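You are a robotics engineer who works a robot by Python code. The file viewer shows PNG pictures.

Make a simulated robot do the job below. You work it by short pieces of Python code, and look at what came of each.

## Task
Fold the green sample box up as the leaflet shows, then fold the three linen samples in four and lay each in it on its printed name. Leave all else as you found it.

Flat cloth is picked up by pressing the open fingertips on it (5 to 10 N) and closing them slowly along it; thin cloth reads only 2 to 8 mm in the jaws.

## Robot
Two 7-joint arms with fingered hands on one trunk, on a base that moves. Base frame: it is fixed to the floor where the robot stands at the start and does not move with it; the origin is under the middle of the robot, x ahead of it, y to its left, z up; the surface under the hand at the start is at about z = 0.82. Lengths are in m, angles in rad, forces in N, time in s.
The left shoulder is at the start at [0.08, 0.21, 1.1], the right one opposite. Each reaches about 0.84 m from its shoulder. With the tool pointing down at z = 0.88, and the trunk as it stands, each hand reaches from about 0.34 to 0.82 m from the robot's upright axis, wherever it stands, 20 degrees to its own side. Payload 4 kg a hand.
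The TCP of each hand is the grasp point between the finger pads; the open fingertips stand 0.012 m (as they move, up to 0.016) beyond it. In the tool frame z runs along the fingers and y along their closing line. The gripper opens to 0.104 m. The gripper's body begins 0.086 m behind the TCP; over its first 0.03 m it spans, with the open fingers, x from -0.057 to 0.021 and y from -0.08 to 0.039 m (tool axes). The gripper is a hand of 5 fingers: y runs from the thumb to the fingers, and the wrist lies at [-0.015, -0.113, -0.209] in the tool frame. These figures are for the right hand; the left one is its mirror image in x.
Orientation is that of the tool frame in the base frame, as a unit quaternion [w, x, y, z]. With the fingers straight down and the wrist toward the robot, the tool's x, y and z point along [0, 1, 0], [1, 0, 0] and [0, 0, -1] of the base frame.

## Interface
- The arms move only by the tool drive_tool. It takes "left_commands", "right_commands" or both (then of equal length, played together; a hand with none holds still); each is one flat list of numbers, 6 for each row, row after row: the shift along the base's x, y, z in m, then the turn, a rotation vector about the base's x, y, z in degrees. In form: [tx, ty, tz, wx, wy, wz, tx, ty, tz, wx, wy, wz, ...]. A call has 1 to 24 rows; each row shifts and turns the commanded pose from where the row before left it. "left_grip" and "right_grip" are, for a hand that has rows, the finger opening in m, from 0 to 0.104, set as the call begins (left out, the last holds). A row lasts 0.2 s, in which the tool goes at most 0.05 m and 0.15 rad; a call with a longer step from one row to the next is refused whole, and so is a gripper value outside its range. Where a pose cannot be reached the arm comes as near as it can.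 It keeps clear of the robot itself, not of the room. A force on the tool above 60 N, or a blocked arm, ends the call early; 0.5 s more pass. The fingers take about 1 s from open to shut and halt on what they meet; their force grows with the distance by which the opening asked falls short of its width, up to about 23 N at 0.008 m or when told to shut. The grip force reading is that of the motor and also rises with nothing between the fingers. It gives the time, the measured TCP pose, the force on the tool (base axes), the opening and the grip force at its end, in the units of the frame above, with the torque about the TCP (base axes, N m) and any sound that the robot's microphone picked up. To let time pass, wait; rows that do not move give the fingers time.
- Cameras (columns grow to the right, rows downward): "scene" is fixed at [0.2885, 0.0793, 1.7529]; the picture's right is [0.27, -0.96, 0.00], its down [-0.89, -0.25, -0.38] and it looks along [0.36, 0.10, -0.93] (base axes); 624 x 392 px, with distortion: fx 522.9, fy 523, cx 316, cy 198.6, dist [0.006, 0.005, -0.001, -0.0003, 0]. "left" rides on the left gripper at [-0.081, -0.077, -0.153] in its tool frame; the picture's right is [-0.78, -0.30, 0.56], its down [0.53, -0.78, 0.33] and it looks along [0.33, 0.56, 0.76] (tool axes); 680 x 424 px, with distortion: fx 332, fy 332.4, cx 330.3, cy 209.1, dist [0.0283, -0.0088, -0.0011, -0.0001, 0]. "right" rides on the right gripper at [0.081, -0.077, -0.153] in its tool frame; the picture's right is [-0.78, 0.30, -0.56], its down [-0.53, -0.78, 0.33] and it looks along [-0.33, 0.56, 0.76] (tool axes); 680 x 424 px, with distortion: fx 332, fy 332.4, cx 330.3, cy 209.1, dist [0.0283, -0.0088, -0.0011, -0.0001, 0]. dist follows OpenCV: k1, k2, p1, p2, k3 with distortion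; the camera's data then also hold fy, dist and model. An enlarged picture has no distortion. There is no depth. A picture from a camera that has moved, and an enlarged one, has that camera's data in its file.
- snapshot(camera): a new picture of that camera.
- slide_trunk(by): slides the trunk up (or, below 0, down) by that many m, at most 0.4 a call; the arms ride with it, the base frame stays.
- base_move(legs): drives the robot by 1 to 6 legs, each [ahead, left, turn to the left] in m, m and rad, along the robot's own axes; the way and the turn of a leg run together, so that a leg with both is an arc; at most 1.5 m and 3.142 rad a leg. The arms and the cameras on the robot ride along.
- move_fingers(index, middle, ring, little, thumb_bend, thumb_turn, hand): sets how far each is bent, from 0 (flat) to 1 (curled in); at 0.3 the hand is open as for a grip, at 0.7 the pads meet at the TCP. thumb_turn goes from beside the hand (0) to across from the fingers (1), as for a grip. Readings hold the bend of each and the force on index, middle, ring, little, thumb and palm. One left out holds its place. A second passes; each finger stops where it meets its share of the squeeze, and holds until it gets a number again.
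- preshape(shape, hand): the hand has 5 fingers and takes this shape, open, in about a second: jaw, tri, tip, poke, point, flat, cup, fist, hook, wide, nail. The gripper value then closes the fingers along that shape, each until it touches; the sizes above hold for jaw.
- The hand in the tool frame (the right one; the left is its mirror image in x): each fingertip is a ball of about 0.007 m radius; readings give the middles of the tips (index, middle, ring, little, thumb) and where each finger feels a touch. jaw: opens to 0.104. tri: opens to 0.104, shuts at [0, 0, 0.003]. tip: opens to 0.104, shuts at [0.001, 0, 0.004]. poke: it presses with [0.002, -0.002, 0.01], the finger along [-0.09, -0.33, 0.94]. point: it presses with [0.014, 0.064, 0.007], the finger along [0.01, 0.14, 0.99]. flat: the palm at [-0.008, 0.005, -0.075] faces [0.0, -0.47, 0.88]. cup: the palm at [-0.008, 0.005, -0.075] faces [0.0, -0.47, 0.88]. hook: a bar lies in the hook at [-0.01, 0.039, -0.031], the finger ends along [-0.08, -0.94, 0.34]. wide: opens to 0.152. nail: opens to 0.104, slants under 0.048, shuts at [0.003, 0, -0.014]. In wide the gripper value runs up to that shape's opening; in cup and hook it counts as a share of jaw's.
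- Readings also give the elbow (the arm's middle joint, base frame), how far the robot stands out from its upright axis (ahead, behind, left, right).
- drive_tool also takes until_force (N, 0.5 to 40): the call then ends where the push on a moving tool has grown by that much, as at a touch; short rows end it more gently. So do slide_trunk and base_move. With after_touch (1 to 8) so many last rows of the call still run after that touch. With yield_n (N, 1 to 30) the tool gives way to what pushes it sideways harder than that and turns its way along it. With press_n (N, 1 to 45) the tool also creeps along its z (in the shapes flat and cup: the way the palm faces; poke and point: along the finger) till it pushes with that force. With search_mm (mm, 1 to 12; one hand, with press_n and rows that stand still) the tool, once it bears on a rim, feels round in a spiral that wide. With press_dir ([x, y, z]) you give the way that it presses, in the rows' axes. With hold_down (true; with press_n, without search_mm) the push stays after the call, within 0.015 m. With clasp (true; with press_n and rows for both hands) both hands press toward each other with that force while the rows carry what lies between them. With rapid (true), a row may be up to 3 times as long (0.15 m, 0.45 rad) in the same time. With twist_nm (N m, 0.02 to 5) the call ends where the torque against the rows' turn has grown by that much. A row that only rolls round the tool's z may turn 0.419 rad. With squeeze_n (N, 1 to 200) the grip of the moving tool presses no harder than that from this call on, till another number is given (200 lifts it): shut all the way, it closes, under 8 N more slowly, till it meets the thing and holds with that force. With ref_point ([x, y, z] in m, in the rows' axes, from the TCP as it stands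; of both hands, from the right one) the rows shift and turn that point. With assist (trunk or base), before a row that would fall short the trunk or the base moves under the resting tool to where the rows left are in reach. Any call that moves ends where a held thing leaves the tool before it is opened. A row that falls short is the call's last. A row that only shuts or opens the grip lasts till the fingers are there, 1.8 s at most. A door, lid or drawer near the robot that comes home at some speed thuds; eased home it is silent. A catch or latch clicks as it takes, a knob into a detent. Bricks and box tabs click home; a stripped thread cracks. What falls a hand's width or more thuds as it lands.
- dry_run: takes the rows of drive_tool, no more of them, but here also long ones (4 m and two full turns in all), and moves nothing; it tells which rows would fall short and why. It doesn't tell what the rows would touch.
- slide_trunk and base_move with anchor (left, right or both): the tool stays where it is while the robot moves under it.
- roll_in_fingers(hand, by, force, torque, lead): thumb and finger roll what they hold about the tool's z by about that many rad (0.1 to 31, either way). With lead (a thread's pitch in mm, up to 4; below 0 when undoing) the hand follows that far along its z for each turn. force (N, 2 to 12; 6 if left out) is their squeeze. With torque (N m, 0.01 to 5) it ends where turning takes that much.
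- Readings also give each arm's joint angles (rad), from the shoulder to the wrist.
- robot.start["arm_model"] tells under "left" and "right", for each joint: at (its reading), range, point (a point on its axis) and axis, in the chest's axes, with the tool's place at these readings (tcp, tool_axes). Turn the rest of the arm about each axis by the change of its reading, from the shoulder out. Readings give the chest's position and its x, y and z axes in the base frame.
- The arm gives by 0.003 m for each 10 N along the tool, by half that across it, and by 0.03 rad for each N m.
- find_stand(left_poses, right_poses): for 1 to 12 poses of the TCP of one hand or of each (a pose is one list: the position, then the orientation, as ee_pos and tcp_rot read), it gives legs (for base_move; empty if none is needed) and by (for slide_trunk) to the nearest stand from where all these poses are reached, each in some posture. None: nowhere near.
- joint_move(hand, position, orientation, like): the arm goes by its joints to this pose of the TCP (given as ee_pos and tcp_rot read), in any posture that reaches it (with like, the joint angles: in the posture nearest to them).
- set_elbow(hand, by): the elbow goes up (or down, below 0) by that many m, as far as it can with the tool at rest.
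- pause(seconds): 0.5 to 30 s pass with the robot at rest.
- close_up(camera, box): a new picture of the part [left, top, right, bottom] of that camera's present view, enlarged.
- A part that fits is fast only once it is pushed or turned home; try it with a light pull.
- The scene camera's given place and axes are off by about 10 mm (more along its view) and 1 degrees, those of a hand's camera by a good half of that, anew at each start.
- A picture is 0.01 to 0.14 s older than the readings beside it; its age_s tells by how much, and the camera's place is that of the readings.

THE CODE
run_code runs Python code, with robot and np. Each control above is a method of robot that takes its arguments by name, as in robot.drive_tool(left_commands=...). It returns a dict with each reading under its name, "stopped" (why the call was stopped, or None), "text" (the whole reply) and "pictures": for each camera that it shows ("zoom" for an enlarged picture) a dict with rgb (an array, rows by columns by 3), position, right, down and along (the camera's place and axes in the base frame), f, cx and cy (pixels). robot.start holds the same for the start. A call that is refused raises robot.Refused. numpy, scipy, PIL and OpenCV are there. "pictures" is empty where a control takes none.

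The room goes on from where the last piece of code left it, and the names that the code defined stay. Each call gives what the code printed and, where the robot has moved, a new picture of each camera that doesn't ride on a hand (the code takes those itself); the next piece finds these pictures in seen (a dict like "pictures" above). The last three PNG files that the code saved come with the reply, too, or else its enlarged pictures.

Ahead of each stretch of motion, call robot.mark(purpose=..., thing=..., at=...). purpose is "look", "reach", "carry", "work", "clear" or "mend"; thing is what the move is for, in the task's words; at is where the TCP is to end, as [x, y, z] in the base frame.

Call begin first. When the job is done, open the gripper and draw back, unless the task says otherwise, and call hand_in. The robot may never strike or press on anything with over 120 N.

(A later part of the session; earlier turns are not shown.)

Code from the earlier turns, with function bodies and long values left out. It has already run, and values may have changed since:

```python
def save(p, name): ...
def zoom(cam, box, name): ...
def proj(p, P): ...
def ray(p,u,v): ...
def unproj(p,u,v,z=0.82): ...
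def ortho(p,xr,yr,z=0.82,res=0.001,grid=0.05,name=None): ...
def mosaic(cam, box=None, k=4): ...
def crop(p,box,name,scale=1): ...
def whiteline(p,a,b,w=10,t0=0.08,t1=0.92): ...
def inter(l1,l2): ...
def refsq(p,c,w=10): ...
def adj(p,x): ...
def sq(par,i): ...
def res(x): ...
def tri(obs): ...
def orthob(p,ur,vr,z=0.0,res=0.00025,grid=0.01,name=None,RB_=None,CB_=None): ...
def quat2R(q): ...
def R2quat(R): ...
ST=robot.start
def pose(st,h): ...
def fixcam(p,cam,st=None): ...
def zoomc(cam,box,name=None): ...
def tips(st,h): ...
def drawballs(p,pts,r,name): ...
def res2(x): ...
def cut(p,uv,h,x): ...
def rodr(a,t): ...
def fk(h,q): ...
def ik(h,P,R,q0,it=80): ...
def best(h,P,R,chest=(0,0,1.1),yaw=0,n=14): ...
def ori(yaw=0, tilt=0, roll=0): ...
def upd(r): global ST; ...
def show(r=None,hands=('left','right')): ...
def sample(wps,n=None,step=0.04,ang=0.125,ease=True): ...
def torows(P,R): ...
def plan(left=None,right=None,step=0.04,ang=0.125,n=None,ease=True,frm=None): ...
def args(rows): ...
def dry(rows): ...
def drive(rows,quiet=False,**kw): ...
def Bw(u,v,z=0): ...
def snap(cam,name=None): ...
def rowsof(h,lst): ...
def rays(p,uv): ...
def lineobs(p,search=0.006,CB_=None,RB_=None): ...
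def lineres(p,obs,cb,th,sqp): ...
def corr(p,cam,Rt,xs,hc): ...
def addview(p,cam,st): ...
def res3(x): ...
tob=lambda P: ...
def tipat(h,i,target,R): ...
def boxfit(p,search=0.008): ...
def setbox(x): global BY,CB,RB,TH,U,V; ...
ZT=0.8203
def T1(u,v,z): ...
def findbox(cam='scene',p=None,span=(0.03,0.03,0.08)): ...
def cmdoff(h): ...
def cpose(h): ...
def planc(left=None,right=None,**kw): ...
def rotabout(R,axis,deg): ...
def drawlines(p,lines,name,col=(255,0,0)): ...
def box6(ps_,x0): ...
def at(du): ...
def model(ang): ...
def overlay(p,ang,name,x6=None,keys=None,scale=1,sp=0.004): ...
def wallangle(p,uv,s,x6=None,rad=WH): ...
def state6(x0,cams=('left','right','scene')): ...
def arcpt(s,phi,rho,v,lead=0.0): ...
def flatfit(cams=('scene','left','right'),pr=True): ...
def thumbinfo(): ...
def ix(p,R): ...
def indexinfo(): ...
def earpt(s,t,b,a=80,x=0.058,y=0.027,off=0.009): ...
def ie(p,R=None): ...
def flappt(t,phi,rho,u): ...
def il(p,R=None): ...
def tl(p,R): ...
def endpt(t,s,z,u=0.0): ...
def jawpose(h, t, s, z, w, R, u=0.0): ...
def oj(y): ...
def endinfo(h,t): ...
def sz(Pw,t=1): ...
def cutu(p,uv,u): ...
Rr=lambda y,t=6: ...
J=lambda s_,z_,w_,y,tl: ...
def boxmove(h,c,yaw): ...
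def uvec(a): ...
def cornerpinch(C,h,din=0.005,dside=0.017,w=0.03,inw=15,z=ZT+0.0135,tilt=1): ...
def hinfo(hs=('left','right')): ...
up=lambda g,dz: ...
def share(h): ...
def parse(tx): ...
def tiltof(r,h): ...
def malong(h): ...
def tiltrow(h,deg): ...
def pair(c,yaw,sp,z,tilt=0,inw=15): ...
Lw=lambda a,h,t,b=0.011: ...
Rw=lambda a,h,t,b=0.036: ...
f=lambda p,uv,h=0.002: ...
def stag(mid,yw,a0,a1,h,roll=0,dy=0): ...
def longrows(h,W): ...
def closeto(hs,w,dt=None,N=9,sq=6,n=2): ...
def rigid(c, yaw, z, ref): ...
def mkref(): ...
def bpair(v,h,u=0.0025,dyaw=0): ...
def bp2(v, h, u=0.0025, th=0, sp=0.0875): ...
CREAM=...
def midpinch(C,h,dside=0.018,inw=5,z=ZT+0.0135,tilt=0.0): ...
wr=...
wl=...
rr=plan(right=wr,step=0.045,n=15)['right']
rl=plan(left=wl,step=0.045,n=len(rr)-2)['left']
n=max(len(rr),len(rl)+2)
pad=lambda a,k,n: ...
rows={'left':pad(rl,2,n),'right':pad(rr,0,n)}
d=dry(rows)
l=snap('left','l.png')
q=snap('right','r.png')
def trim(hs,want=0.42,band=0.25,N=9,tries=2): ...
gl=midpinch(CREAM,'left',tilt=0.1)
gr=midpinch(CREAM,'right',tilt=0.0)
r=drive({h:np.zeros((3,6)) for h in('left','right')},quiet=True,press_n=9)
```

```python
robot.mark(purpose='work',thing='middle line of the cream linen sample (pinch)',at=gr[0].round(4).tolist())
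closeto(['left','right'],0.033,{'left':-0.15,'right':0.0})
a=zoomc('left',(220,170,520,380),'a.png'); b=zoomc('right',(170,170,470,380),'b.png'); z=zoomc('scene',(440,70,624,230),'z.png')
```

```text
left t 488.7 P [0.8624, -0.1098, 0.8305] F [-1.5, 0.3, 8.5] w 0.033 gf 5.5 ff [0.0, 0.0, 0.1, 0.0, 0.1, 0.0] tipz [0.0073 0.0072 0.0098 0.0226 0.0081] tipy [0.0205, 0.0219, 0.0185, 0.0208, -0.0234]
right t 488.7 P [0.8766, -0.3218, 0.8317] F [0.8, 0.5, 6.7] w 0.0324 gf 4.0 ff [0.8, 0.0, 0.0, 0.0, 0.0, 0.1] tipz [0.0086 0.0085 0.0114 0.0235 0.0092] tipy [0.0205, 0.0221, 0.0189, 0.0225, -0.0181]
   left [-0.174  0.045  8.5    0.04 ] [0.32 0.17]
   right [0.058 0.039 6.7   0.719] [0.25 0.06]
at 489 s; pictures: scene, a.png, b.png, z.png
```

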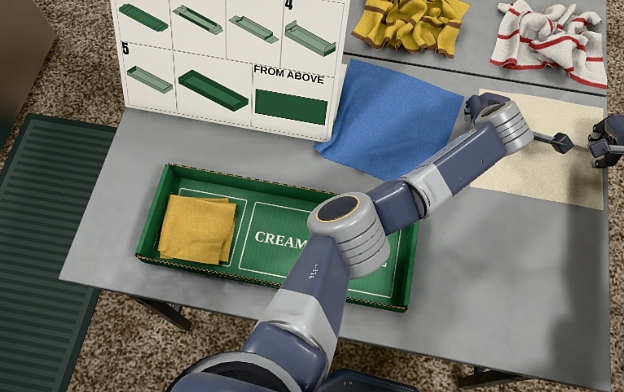

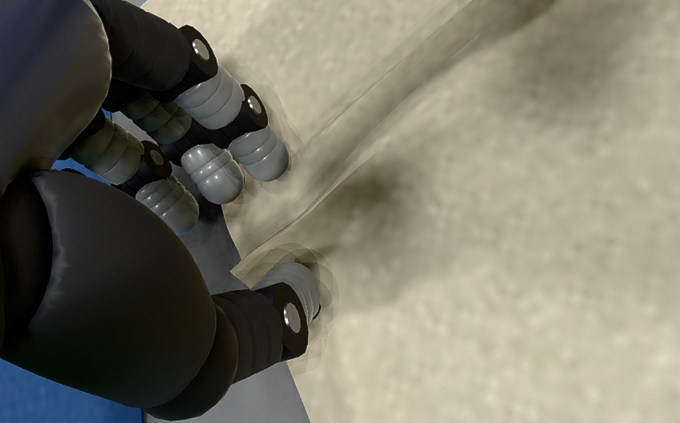

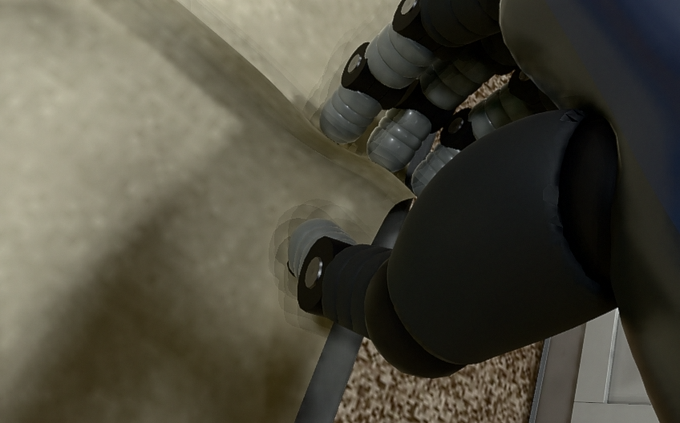

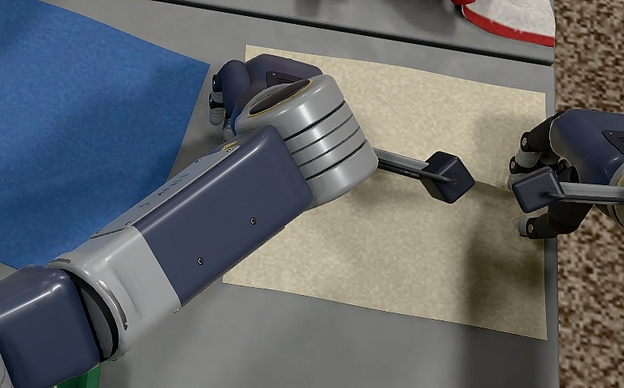

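```python
r=drive({'left':np.array([tiltrow('left',-0.65)]),'right':np.array([tiltrow('right',0.25)])},quiet=True,press_n=9)
for h in('left','right'): print(h,np.round(malong(h),3),tiltof(ST,h))
closeto(['left','right'],0.020,{'left':0.0,'right':0.2})
a=zoomc('left',(220,170,520,380),'a.png'); b=zoomc('right',(170,170,470,380),'b.png')
```

```text
left [0.066 0.039 7.3   0.733] [-0.08  0.08]
right [0.06 0.04 9.5  0.66] [ 0.65 -0.04]
left t 490.6 P [0.8652, -0.1108, 0.8309] F [1.3, 0.9, 7.2] w 0.0191 gf 2.4 ff [0.0, 0.0, 0.0, 0.0, 0.1, 0.1] tipz [0.008  0.0073 0.0107 0.0239 0.0096] tipy [0.0124, 0.0151, 0.0096, 0.0124, -0.0136]
right t 490.6 P [0.8776, -0.3232, 0.8303] F [-1.2, -0.6, 8.0] w 0.0192 gf 3.2 ff [0.0, 0.0, 0.0, 0.1, 1.4, 0.0] tipz [0.0077 0.0078 0.0101 0.0222 0.0089] tipy [0.0135, 0.0143, 0.0121, 0.014, -0.0109]
   left [0.046 0.027 7.2   0.733] [-0.    0.16]
   right [-0.06   0.025  8.     0.197] [ 0.81 -0.06]
at 491 s; pictures: scene, a.png, b.png
```

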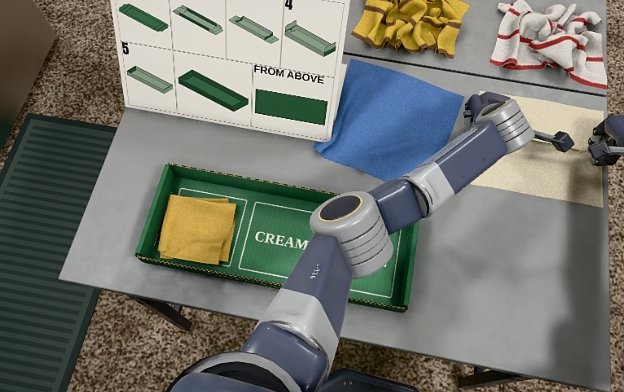

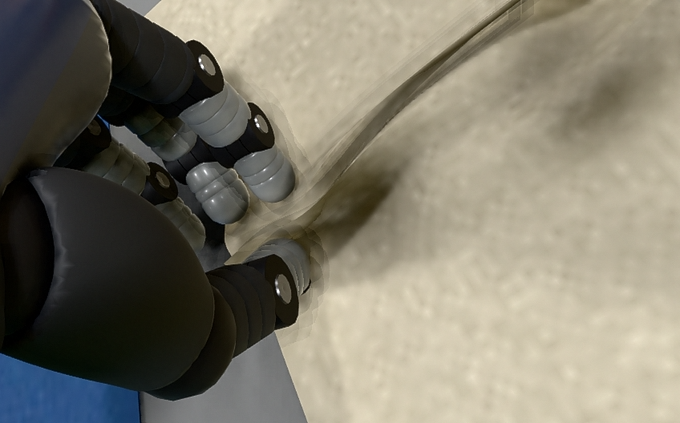

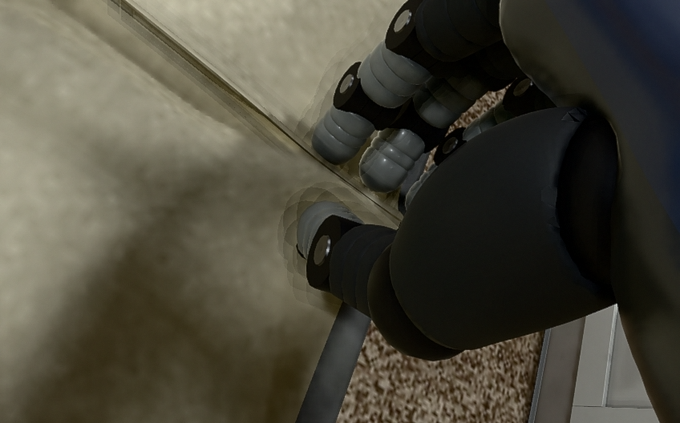

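```python
closeto(['left','right'],0.0,{'left':0.0,'right':-0.3},N=8,sq=12,n=3)
a=zoomc('left',(220,170,520,380),'a.png'); b=zoomc('right',(170,170,470,380),'b.png'); z=zoomc('scene',(440,70,624,230),'z.png')
```

```text
left t 492.1 P [0.8655, -0.1108, 0.832] F [0.3, -0.6, 7.9] w 0.0086 gf 12.8 ff [0.0, 0.1, 0.0, 0.0, 0.1, 0.0] tipz [0.0093 0.0088 0.0121 0.0243 0.0128] tipy [0.0072, 0.0083, 0.0055, 0.0082, -0.0076]
right t 492.1 P [0.8758, -0.3234, 0.8305] F [1.1, 0.4, 6.7] w 0.0141 gf 12.1 ff [0.7, 0.1, 0.1, 0.0, 0.0, 0.0] tipz [0.0081 0.0088 0.0103 0.0217 0.0097] tipy [0.0099, 0.0115, 0.0094, 0.0109, -0.0045]
   left [0.048 0.015 7.9   0.896] [-0.08  0.08]
   right [0.026 0.015 6.7   0.756] [ 0.56 -0.12]
at 492 s; pictures: scene, a.png, b.png, z.png
```

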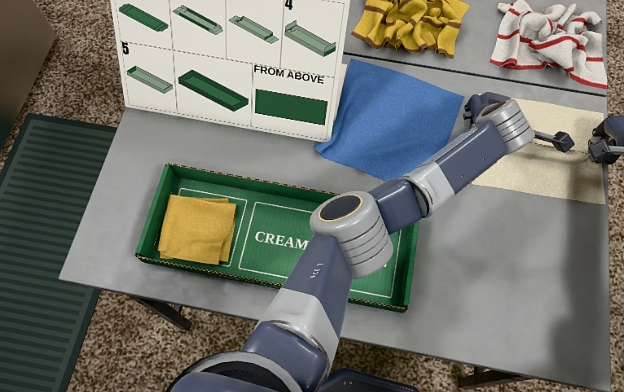

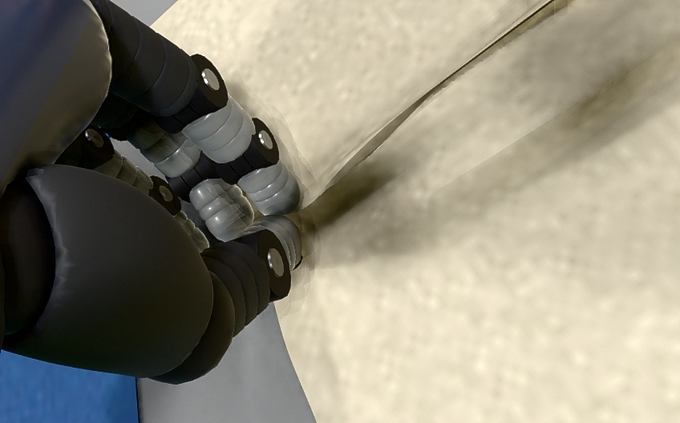

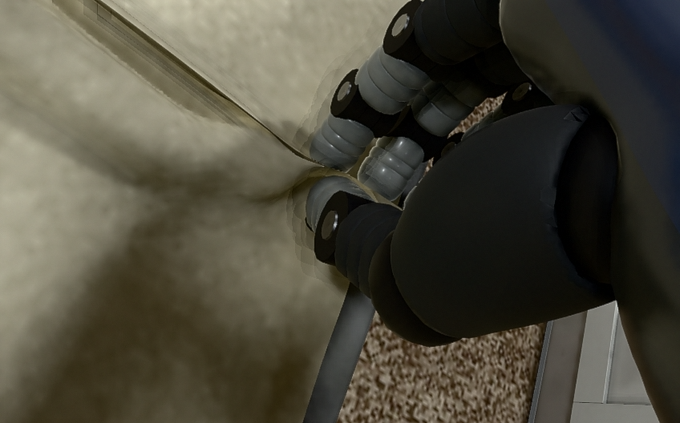

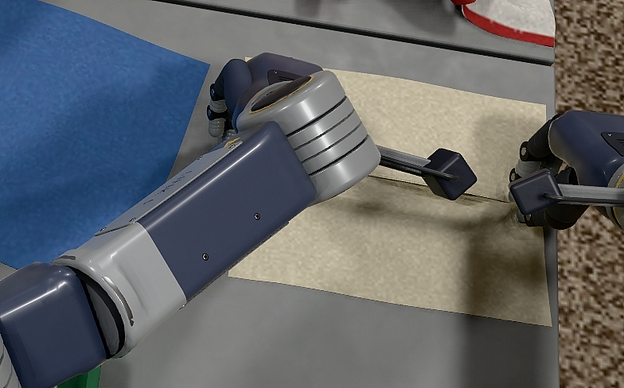

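```python
cs=[unproj(z,*uv,ZT+.001)[:2] for uv in [(245,58),(546,104),(228,276),(550,326)]]; print(np.round(cs,4))
print('left: far %.4f near %.4f'%(cs[0][0]-0.8655,0.8655-cs[2][0]),'right: far %.4f near %.4f'%(cs[1][0]-0.878,0.878-cs[3][0]))
c0=(np.array(ST['left_ee_pos'][:2])+np.array(ST['right_ee_pos'][:2]))/2; sp=np.linalg.norm(np.array(ST['left_ee_pos'][:2])-np.array(ST['right_ee_pos'][:2])); print(c0,sp)
W=[pair(c0,2.8,sp,ZT+0.04,2,5),pair(c0+[-0.002,0.004],3,sp+0.001,ZT+0.09,7,5),pair(c0+[-0.008,0.012],3.5,sp+0.001,ZT+0.135,12,5)]
rows=plan(left=[w[0] for w in W],right=[w[1] for w in W],step=0.022)
d=dry(rows)
if 'fall short' not in d['text']:
    robot.mark(purpose='work',thing='cream linen sample, first fold',at=[0.62,-0.30,0.845])
    r=drive(rows,quiet=True); hinfo()
l=snap('left','l.png'); q=snap('right','r.png')
```

```text
[[ 0.9611 -0.0859]
 [ 0.9817 -0.3339]
 [ 0.7576 -0.1023]
 [ 0.7806 -0.3487]]
left: far 0.0956 near 0.1079 right: far 0.1037 near 0.0974
[ 0.8707 -0.2171] 0.21284935987688572
DRY 7 rows: every row is in reach
left fingertips at the last pose, as now bent (base frame): [[0.861, -0.103, 0.947], [0.862, -0.086, 0.948], [0.859, -0.069, 0.949], [0.859, -0.055, 0.962], [0.848, -0.098, 0.947]]
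right fingertips at the last pose, as now bent (base frame): [[0.878, -0.305, 0.95], [0.882, -0.321, 0.95], [0.882, -0.339, 0.952], [0.884, -0.353, 0.964], [0.864, -0.312, 0.949]]
left t 494.1 P [0.8518, -0.0968, 0.9492] F [-0.1, -1.5, 0.0] w 0.0026 gf 12.1 ff [0.1, 0.1, 0.0, 0.0, 0.0, 0.0] tipz [0.1267 0.1277 0.1286 0.1422 0.127 ] tipy [0.0075, 0.0045, 0.0012, 0.0034, -0.0056]
right t 494.1 P [0.8693, -0.312, 0.9495] F [0.1, 1.1, 0.2] w 0.0053 gf 12.6 ff [0.0, 0.1, 0.0, 0.1, 0.0, 0.1] tipz [0.1264 0.1275 0.1303 0.1431 0.1273] tipy [0.0094, 0.0088, 0.0047, 0.0074, -0.0067]
at 495 s; pictures: scene, l.png, r.png
```

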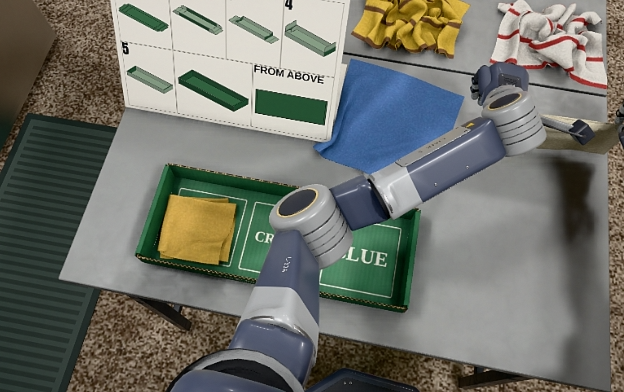

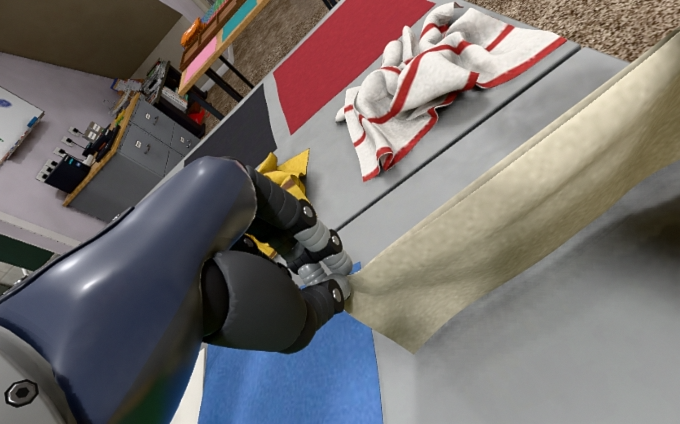

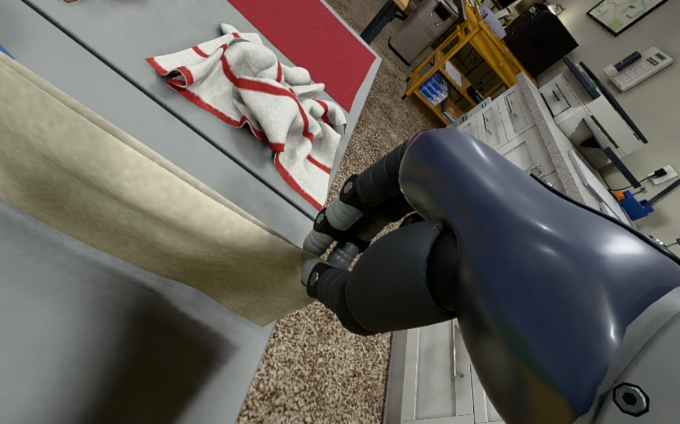

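```python
c0=(np.array(ST['left_ee_pos'][:2])+np.array(ST['right_ee_pos'][:2]))/2; sp=0.2115
W=[pair((x,y),3.8,sp,ZT+h,t,5) for x,y,h,t in[(0.835,-0.204,0.114,15),(0.79,-0.204,0.092,18),(0.74,-0.205,0.058,20),(0.70,-0.207,0.032,21),(0.667,-0.209,0.022,21),(0.638,-0.211,0.021,20)]]
rows=plan(left=[w[0] for w in W],right=[w[1] for w in W],step=0.023)
d=dry(rows)
if 'fall short' not in d['text']:
    r=drive(rows,quiet=True); hinfo()
l=snap('left','l.png'); q=snap('right','r.png'); z=zoomc('scene',(430,160,624,330),'z.png')
```

```text
DRY 13 rows: every row is in reach
left fingertips at the last pose, as now bent (base frame): [[0.64, -0.113, 0.839], [0.638, -0.096, 0.839], [0.635, -0.078, 0.841], [0.632, -0.063, 0.853], [0.628, -0.107, 0.838]]
right fingertips at the last pose, as now bent (base frame): [[0.653, -0.308, 0.841], [0.654, -0.326, 0.842], [0.652, -0.344, 0.843], [0.653, -0.359, 0.856], [0.639, -0.317, 0.839]]
left t 498.2 P [0.632, -0.107, 0.8414] F [0.1, -1.0, 0.7] w 0.0023 gf 12.3 ff [0.0, 0.0, 0.0, 0.0, 0.0, 0.0] tipz [0.0202 0.0203 0.0212 0.034  0.0185] tipy [0.0075, 0.0038, 0.0011, 0.0034, -0.0043]
right t 498.2 P [0.645, -0.3158, 0.8429] F [-0.1, -1.3, -0.3] w 0.0054 gf 11.7 ff [0.1, 0.0, 0.1, 0.0, 0.1, 0.0] tipz [0.0221 0.0219 0.0239 0.0373 0.0201] tipy [0.0098, 0.0082, 0.0042, 0.0074, -0.0054]
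at 499 s; pictures: scene, l.png, r.png, z.png
```

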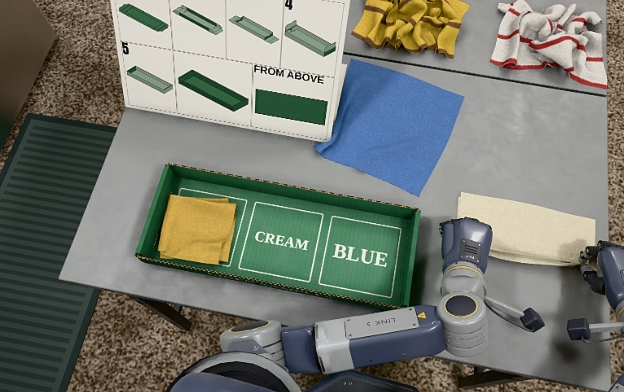

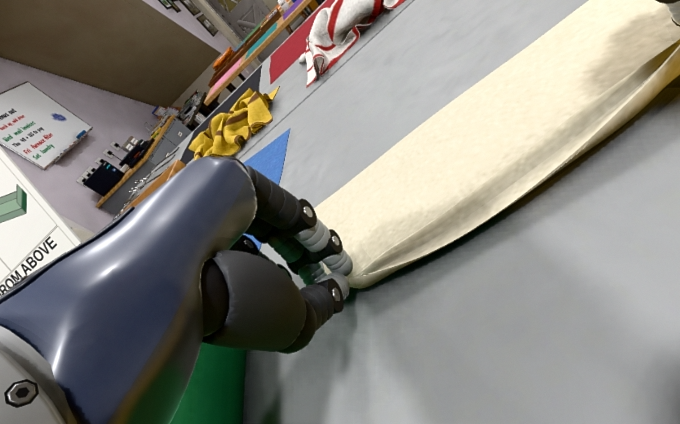

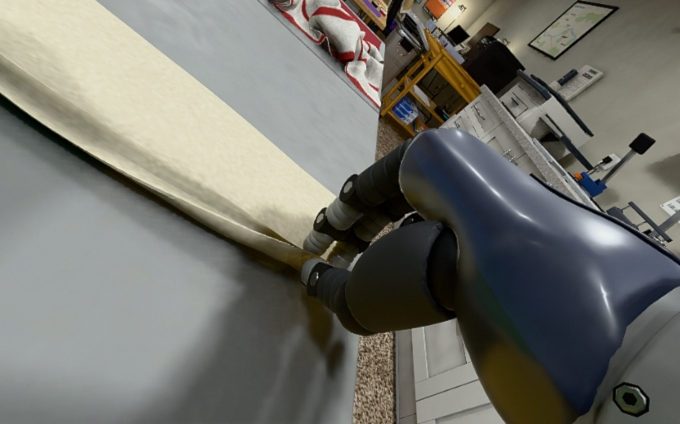

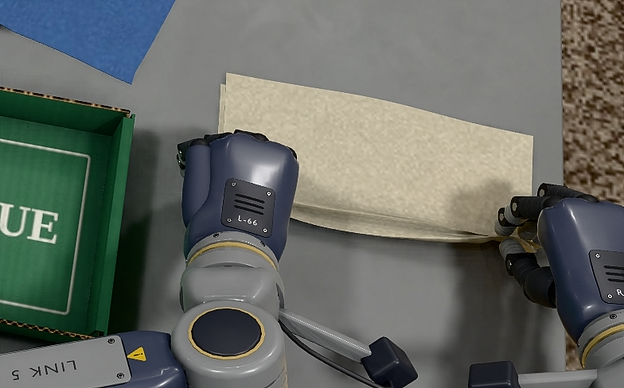

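```python
robot.mark(purpose='clear',thing='cream linen sample',at=(np.array(ST['right_ee_pos'])+[-0.01,0,0.045]).round(4).tolist())
rw=np.array([[-0.003,0,0.002,0,0,0],[-0.004,0,0.004,0,0,0],[-0.002,0,0.014,0,0,0],[0,0,0.022,0,0,0]])
r=drive({'left':rw,'right':rw},quiet=True,left_grip=0.032,right_grip=0.032); hinfo()
l=snap('left','l.png'); q=snap('right','r.png'); z=zoomc('scene',(430,160,624,330),'z.png')
```

```text
left t 500.7 P [0.6237, -0.1058, 0.8821] F [0.4, -0.6, -0.1] w 0.0317 gf 0.1 ff [0.0, 0.0, 0.0, 0.1, 0.1, 0.0] tipz [0.0657 0.0653 0.0689 0.0816 0.0506] tipy [0.0229, 0.0232, 0.0226, 0.0255, -0.0241]
right t 500.7 P [0.6351, -0.3165, 0.8851] F [-0.4, 0.2, 0.4] w 0.0318 gf 0.0 ff [0.0, 0.1, 0.0, 0.0, 0.1, 0.1] tipz [0.0687 0.0689 0.0726 0.0847 0.0544] tipy [0.0229, 0.0226, 0.0233, 0.0247, -0.0233]
at 501 s; pictures: scene, l.png, r.png, z.png
```

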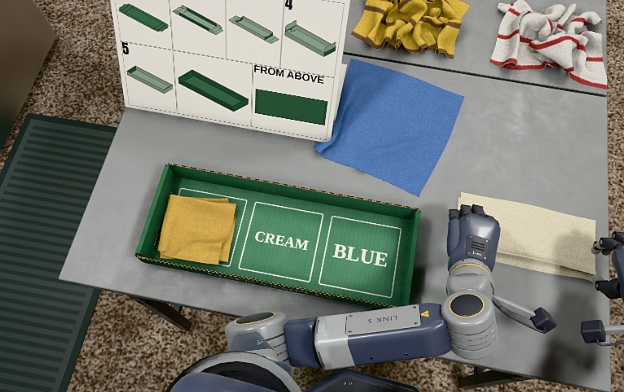

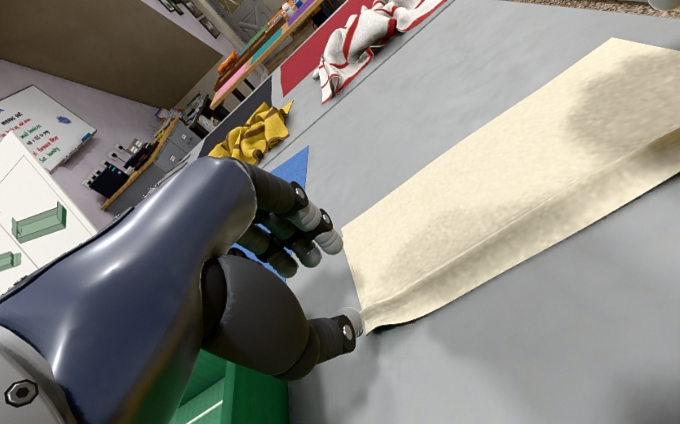

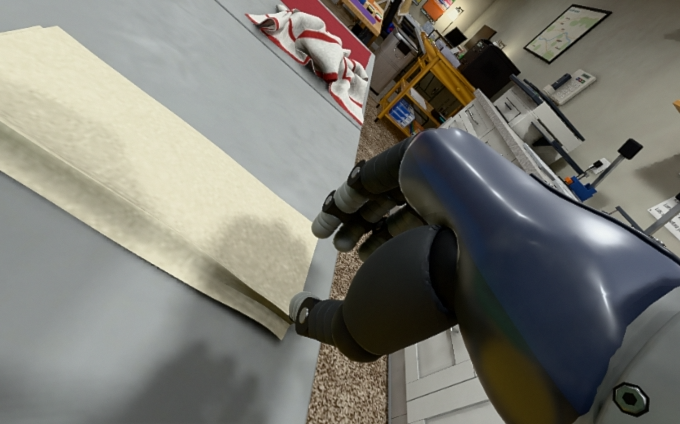

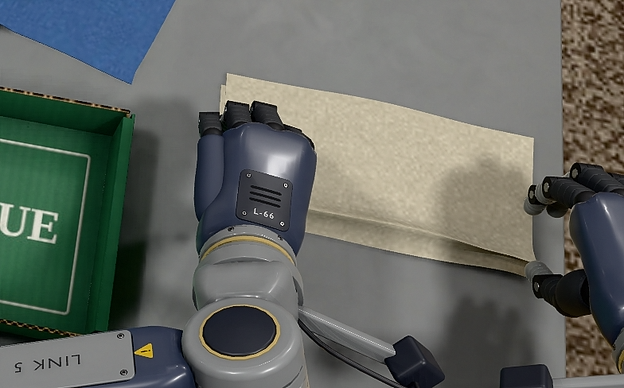

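```python
ortho(z,(0.58,0.78),(-0.37,-0.06),z=ZT+0.003,res=0.0003,grid=0.02,name='o.png')
ortho(l,(0.58,0.78),(-0.37,-0.06),z=ZT+0.003,res=0.0003,grid=0.02,name='o2.png')
ortho(q,(0.58,0.78),(-0.37,-0.06),z=ZT+0.003,res=0.0003,grid=0.02,name='o3.png')
```

```text
at 501 s; pictures: o.png, o2.png, o3.png
```

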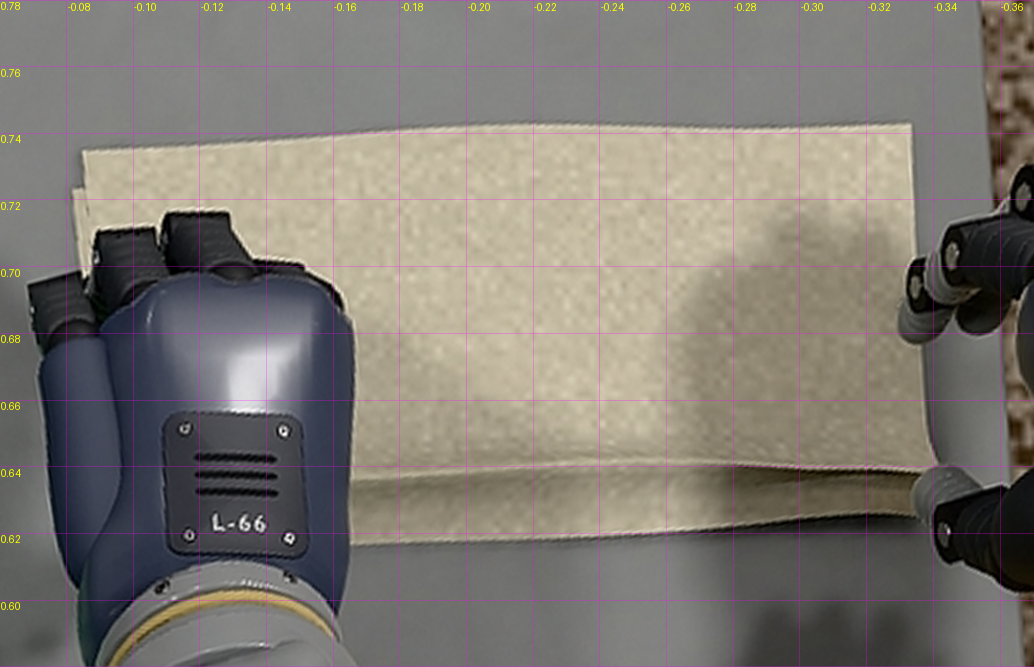

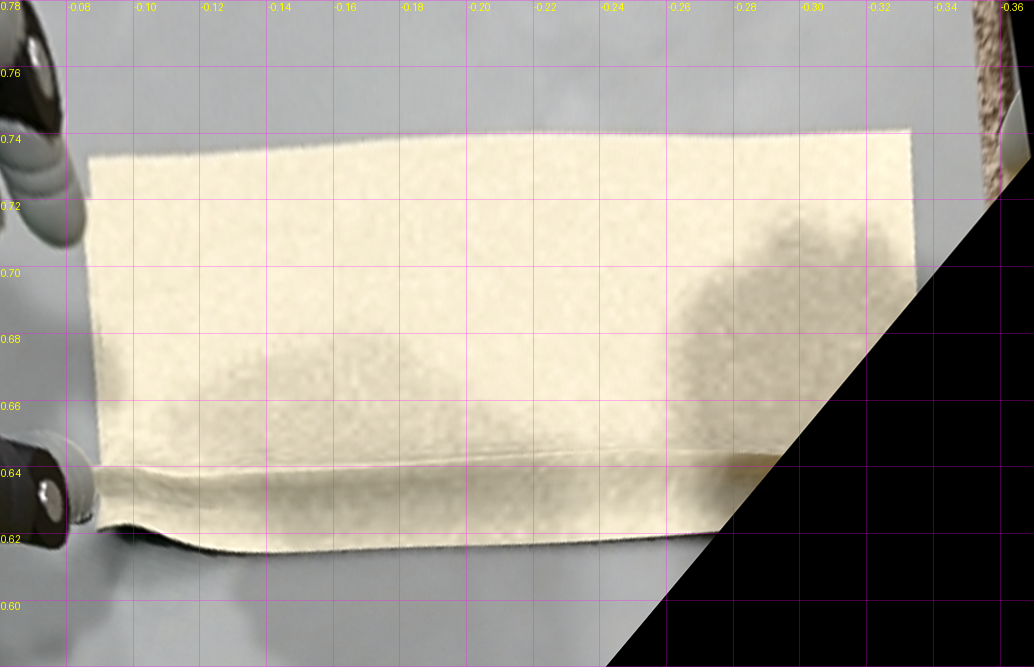

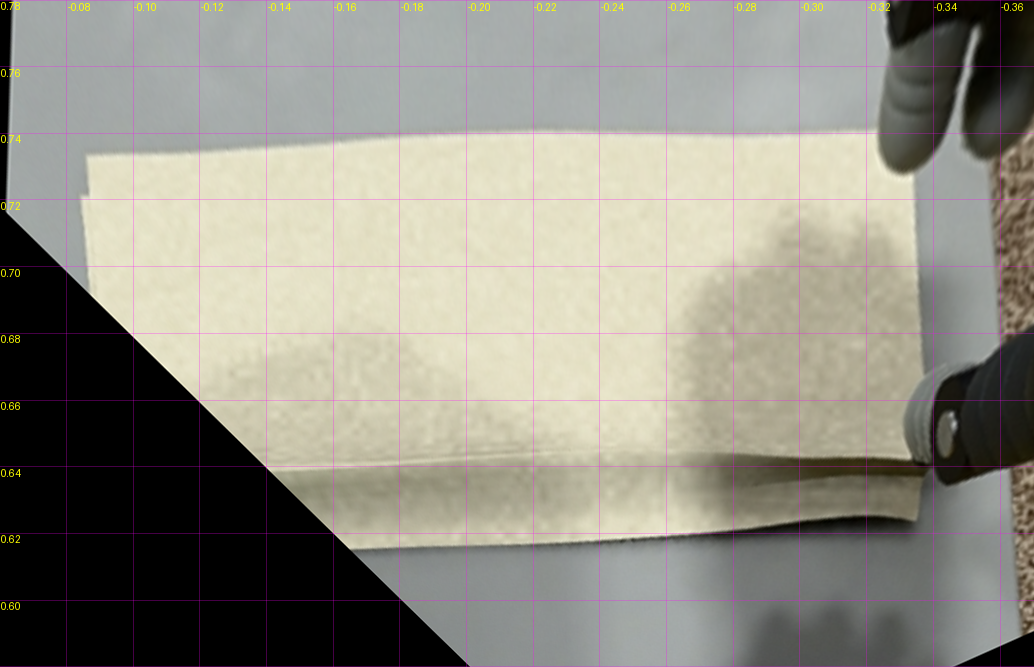

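```python
A=(np.array([0.6272,-0.2135,ZT+0.0150]),ori(-87.7,-0.2,0)); B=(np.array([0.7150,-0.2102,ZT+0.0145]),ori(92.3,0.0,0))
wl=[(np.array([0.618,-0.115,ZT+0.064]),ori(-28,13)),(np.array([0.618,-0.135,ZT+0.06]),ori(-68,4)),(A[0]+[-0.005,0.035,0.036],A[1]),up(A,0.016)]
wr=[(np.array([0.665,-0.315,ZT+0.064]),ori(32,13)),(np.array([0.705,-0.29,ZT+0.06]),ori(70,4)),(B[0]+[0.007,-0.035,0.036],B[1]),up(B,0.016)]
rows=plan(left=wl,right=wr,step=0.035)
d=dry(rows)
if 'fall short' not in d['text']:
    robot.mark(purpose='reach',thing='middle line of the half-folded cream linen sample',at=B[0].round(4).tolist())
    r=drive(rows,quiet=True,left_grip=0.048,right_grip=0.048,squeeze_n=200); hinfo()
    print(ST['left_joint angles'],ST['right_joint angles'],tiltof(ST,'left'),tiltof(ST,'right'))
    if not r['stopped'] and np.linalg.norm(pose(ST,'right')[0]-up(B,0.016)[0])<0.008:
        r=drive(plan(left=[A],right=[B],step=0.012),quiet=True); hinfo()
        r=drive({h:np.zeros((3,6)) for h in('left','right')},quiet=True,press_n=9); hinfo()
        trim(['left','right'],want=0.45)
a=zoomc('left',(220,170,520,380),'a.png'); b=zoomc('right',(170,170,470,380),'b.png'); z=zoomc('scene',(430,160,624,330),'z.png')
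```

```text
DRY 15 rows: every row is in reach
left fingertips at the last pose, as now bent (base frame): [[0.622, -0.237, 0.847], [0.639, -0.236, 0.847], [0.656, -0.235, 0.852], [0.671, -0.238, 0.864], [0.626, -0.19, 0.848]]
right fingertips at the last pose, as now bent (base frame): [[0.708, -0.188, 0.846], [0.725, -0.187, 0.845], [0.742, -0.186, 0.849], [0.757, -0.184, 0.861], [0.716, -0.235, 0.847]]
left t 504.2 P [0.6291, -0.2128, 0.8516] F [0.2, -0.5, 0.1] w 0.0462 gf 0.0 ff [0.1, 0.1, 0.0, 0.0, 0.1, 0.0] tipz [0.0277 0.0281 0.0312 0.043  0.0285] tipy [0.0304, 0.0307, 0.0308, 0.0337, -0.0319]
right t 504.2 P [0.715, -0.2103, 0.8496] F [0.5, 0.3, -0.2] w 0.0478 gf 0.1 ff [0.1, 0.1, 0.1, 0.1, 0.0, 0.0] tipz [0.0253 0.0252 0.0293 0.0418 0.0277] tipy [0.0312, 0.0309, 0.0312, 0.0335, -0.0319]
[0.04, 1.014, -1.337, 1.183, 1.29, -0.984, -0.55] [0.457, 0.831, -0.742, 1.033, 1.162, -1.592, -1.389] [-0.23 -0.11] [-0.11  0.23]
left t 505.3 P [0.6249, -0.2146, 0.8341] F [0.3, -0.1, 0.8] w 0.0462 gf 0.1 ff [0.0, 0.0, 0.0, 0.0, 0.0, 0.0] tipz [0.0103 0.0107 0.014  0.0259 0.0109] tipy [0.0304, 0.0307, 0.0308, 0.0337, -0.0319]
right t 505.3 P [0.7138, -0.21, 0.8338] F [-0.4, -0.3, -0.1] w 0.0478 gf 0.0 ff [0.0, 0.0, 0.1, 0.0, 0.0, 0.0] tipz [0.0095 0.0095 0.0136 0.0261 0.0118] tipy [0.0312, 0.0309, 0.0312, 0.0335, -0.0319]
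left t 506.4 P [0.6257, -0.2144, 0.8313] F [-0.1, -0.2, 10.4] w 0.0477 gf 0.0 ff [0.0, 0.0, 0.0, 0.0, 0.2, 0.0] tipz [0.0076 0.0082 0.0116 0.0235 0.0078] tipy [0.03, 0.0307, 0.0308, 0.0337, -0.0319]
right t 506.4 P [0.7152, -0.2103, 0.8322] F [-1.3, -0.2, 8.9] w 0.0479 gf 0.0 ff [0.0, 0.0, 0.0, 0.0, 0.0, 0.1] tipz [0.008  0.0092 0.0122 0.0247 0.0101] tipy [0.0312, 0.0314, 0.0312, 0.0335, -0.0319]
  trim left share 0.49 F 10.4 d 0.0622 tilt [0.47 0.45] -> 0.00
  trim right share 0.63 F 8.9 d 0.0632 tilt [ 0.11 -0.  ] -> 0.00
at 506 s; pictures: scene, a.png, b.png, z.png
```

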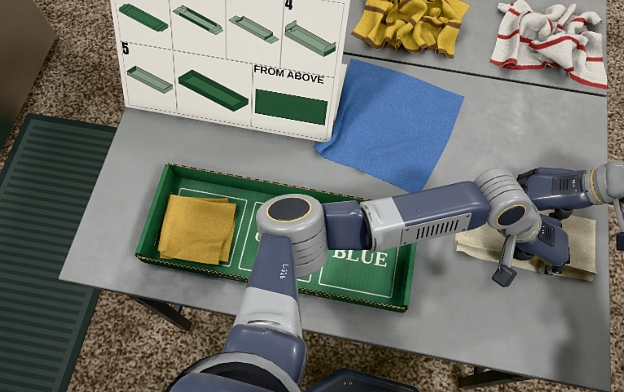

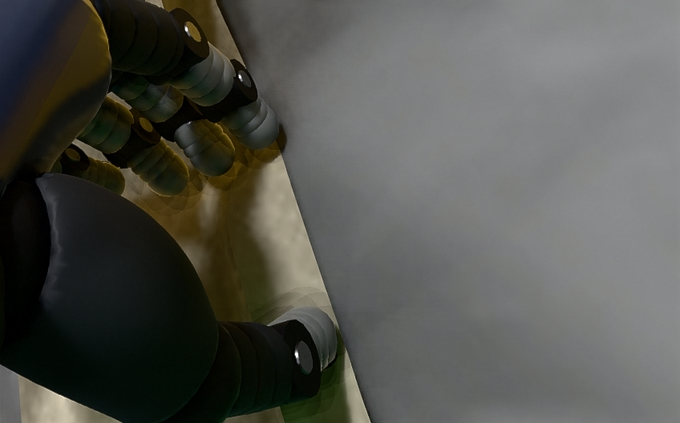

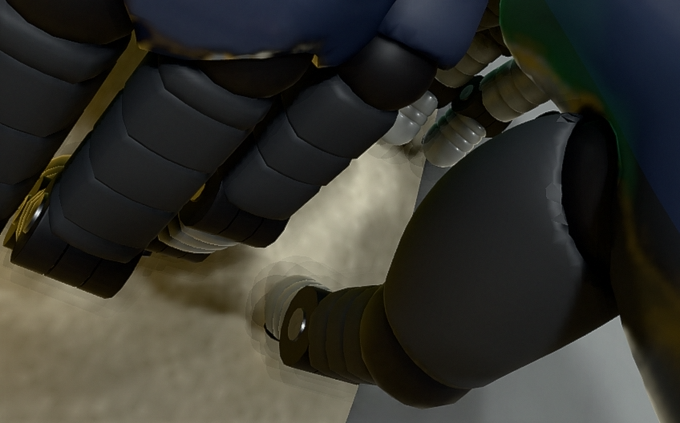

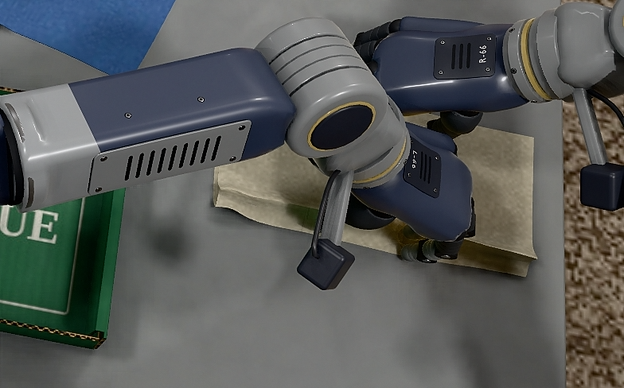

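```python
robot.mark(purpose='work',thing='middle line of the cream linen sample (pinch)',at=B[0].round(4).tolist())
closeto(['left','right'],0.035,{'left':0.15,'right':0.35})
a=zoomc('left',(220,170,520,380),'a.png'); b=zoomc('right',(170,170,470,380),'b.png'); z=zoomc('scene',(430,160,624,330),'z.png')
```

```text
left t 507.4 P [0.6263, -0.2136, 0.8319] F [1.4, 0.0, 6.4] w 0.0344 gf 4.2 ff [0.1, 0.0, 0.0, 0.0, 0.6, 0.1] tipz [0.0095 0.009  0.0119 0.0241 0.0093] tipy [0.0208, 0.0224, 0.0191, 0.0221, -0.0225]
right t 507.4 P [0.7157, -0.2102, 0.8319] F [0.0, 0.4, 8.6] w 0.0346 gf 4.0 ff [0.1, 0.0, 0.0, 0.1, 0.0, 0.0] tipz [0.0085 0.0094 0.012  0.0233 0.0104] tipy [0.0206, 0.0242, 0.0207, 0.023, -0.0223]
   left [-0.008  0.044  6.4    0.473] [0.23 0.22]
   right [-0.035  0.045  8.6    0.409] [ 0.11 -0.23]
at 508 s; pictures: scene, a.png, b.png, z.png
```

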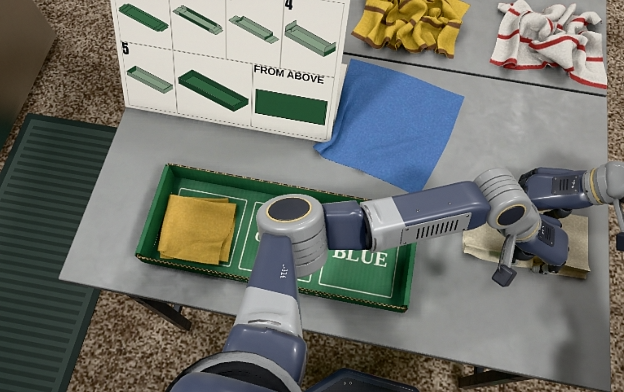

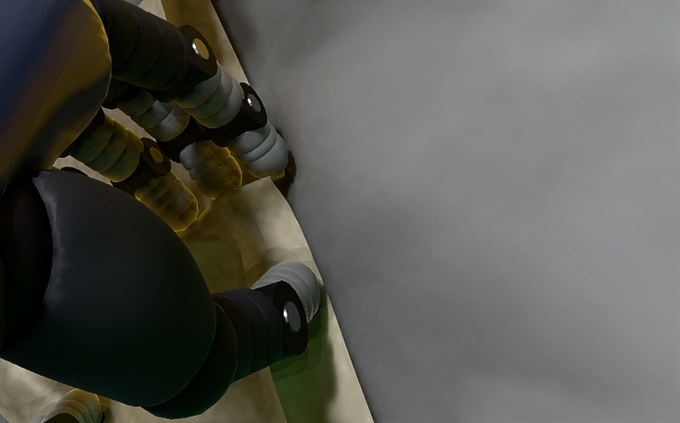

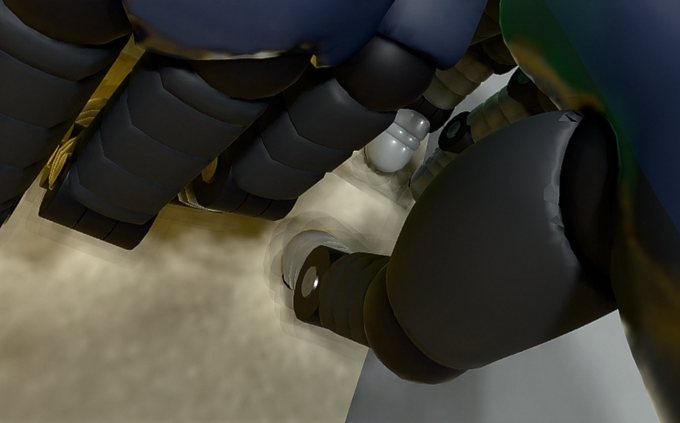

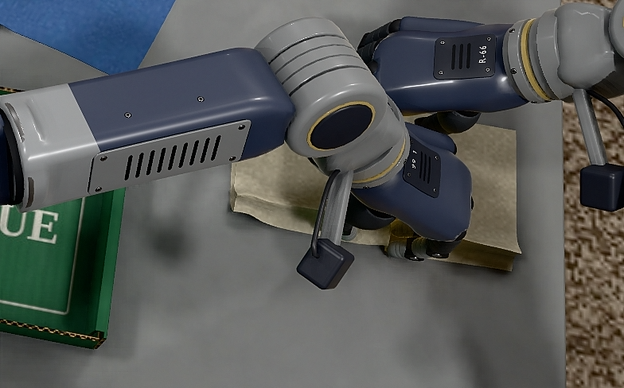

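```python
closeto(['left','right'],0.021,{'left':0.0,'right':0.0})
a0=zoomc('left',(220,170,520,380),'a0.png')
ok=all(0.1<malong(h)[3]<1.1 for h in('left','right'))
if ok: closeto(['left','right'],0.0,None,N=8,sq=12,n=3)
a=zoomc('left',(220,170,520,380),'a.png'); b=zoomc('right',(170,170,470,380),'b.png'); z=zoomc('scene',(430,160,624,330),'z.png')
```

```text
left t 508.8 P [0.6258, -0.2147, 0.8308] F [0.1, -1.4, 8.8] w 0.0218 gf 5.8 ff [0.3, 0.1, 0.1, 0.0, 0.2, 0.0] tipz [0.0082 0.0074 0.0115 0.0229 0.0099] tipy [0.013, 0.0147, 0.0122, 0.0138, -0.0127]
right t 508.8 P [0.7145, -0.2092, 0.8324] F [-0.3, 1.7, 7.5] w 0.0209 gf 4.4 ff [0.0, 0.0, 0.0, 0.1, 0.0, 0.1] tipz [0.0093 0.0095 0.0125 0.0245 0.0115] tipy [0.0135, 0.0149, 0.0118, 0.0148, -0.0124]
   left [0.079 0.027 8.8   0.84 ] [0.47 0.45]
   right [0.055 0.027 7.5   0.776] [ 0.34 -0.24]
left t 510.2 P [0.6259, -0.2147, 0.8304] F [-0.8, -1.3, 9.7] w 0.0129 gf 11.9 ff [0.0, 0.0, 0.1, 0.0, 0.0, 0.0] tipz [0.0081 0.0083 0.0096 0.0217 0.0096] tipy [0.008, 0.0114, 0.0084, 0.0103, -0.0078]
right t 510.2 P [0.7149, -0.2095, 0.8326] F [0.8, 0.8, 9.5] w 0.0097 gf 12.4 ff [0.1, 0.0, 0.0, 0.0, 0.0, 0.0] tipz [0.0096 0.0093 0.0123 0.0245 0.0121] tipy [0.0092, 0.0096, 0.007, 0.0088, -0.0046]
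   left [0.056 0.018 9.7   0.827] [0.46 0.22]
   right [0.04  0.014 9.5   0.8  ] [ 0.45 -0.24]
at 510 s; pictures: scene, a.png, b.png, z.png
```

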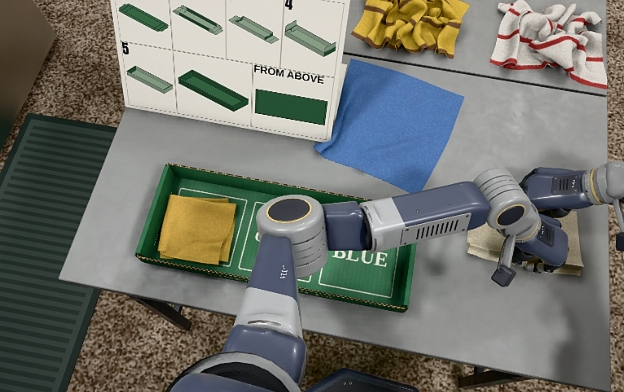

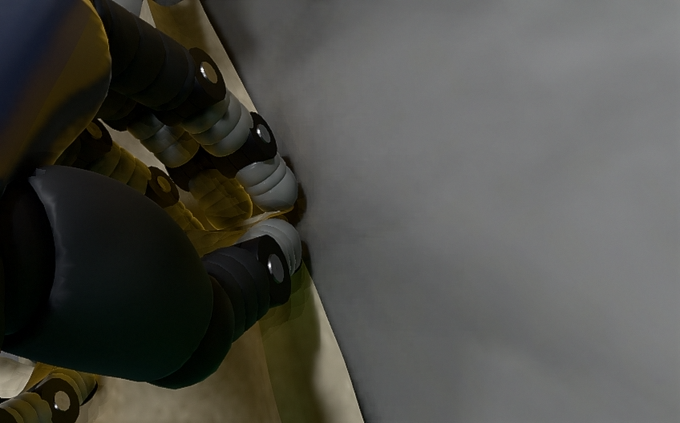

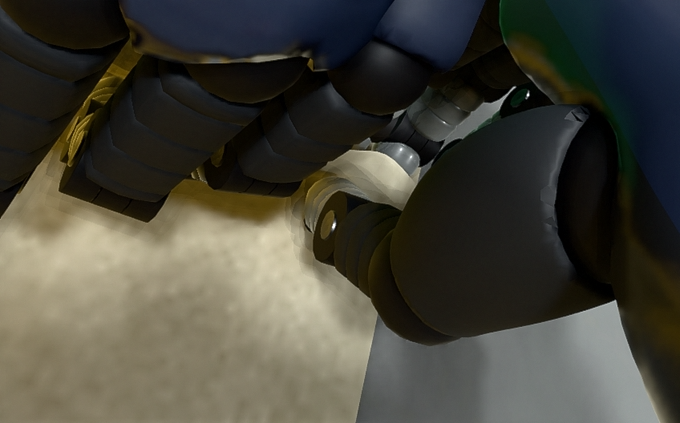

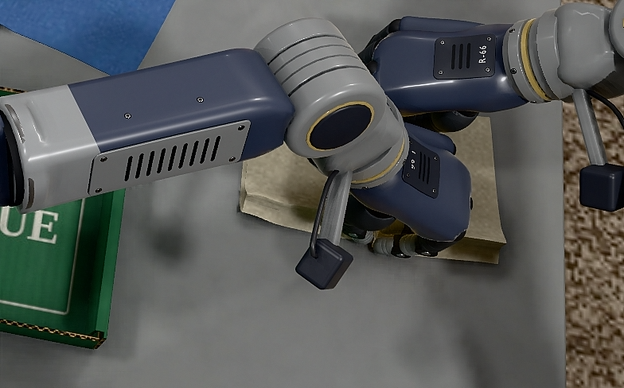

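```python
ref=mkref(); print(ref[0],ref[1],np.linalg.norm(ref[2][0]-ref[3][0]))
SP=0.088
stroke=[(-0.178,0.185,12),(-0.178,0.125,20),(-0.15,0.104,22),(-0.115,0.088,22),(-0.08,0.064,22),(-0.045,0.038,20),(-0.015,0.025,16),(0.044,0.022,8)]
for ch in [(0.18,-0.067,1.22),(0.18,0.02,1.22),(0.15,0.03,1.22),(0.13,0.05,1.22)]:
    oL=[];oR=[]
    for v,h,th in stroke:
        a_,b_=bp2(v,h,-0.010,th,SP)
        for hh,w,o_ in(('left',a_,oL),('right',b_,oR)):
            o=best(hh,*w,chest=np.array(ch),n=8); o_.append('--' if o is None else '%.2f'%o[0])
    ex=[]
    for h,P_,y,t in [('right',(0.826,-0.02,ZT+.012),-4,0),('left',(0.86,0.05,ZT+.012),-8,0),('left',(0.82,-0.10,ZT+.13),-2,15),('left',(0.63,-0.21,ZT+.012),-87,0),('right',(0.715,-0.21,ZT+.012),93,0),('right',(0.715,-0.21,ZT+.13),93,0)]:
        o=best(h,P_,ori(y,t),chest=np.array(ch),n=10); ex.append('--' if o is None else '%.2f'%o[0])
    print(ch,'L',oL,'R',oR,'blue',ex)
```

```text
[ 0.6704 -0.2121  0.8315] 3.343817094783992 0.08917892127627468
(0.18, -0.067, 1.22) L ['0.47', '0.46', '0.21', '0.23', '0.16', '0.17', '0.21', '0.18'] R ['0.27', '0.21', '0.24', '0.55', '0.62', '0.58', '0.44', '0.10'] blue ['0.67', '0.84', '0.79', '1.11', '0.46', '0.23']
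(0.18, 0.02, 1.22) L ['0.47', '0.54', '0.39', '0.22', '0.38', '0.13', '0.21', '0.40'] R ['0.29', '0.10', '0.40', '0.45', '0.59', '0.57', '0.58', '0.64'] blue ['0.92', '0.71', '0.84', '0.80', '0.40', '0.21']
(0.15, 0.03, 1.22) L ['0.59', '0.58', '0.60', '0.58', '0.46', '0.33', '0.29', '0.47'] R ['0.20', '0.50', '0.53', '0.42', '0.61', '0.54', '0.70', '0.70'] blue ['0.75', '0.44', '0.72', '0.58', '0.37', '0.23']
(0.13, 0.05, 1.22) L ['0.68', '0.73', '0.75', '0.59', '0.58', '0.58', '0.46', '0.38'] R ['0.05', '0.24', '0.52', '0.52', '0.49', '0.73', '0.70', '0.67'] blue ['0.65', '0.05', '0.48', '0.28', '0.36', '0.18']
at 510 s; pictures: none, as the robot has not moved
```

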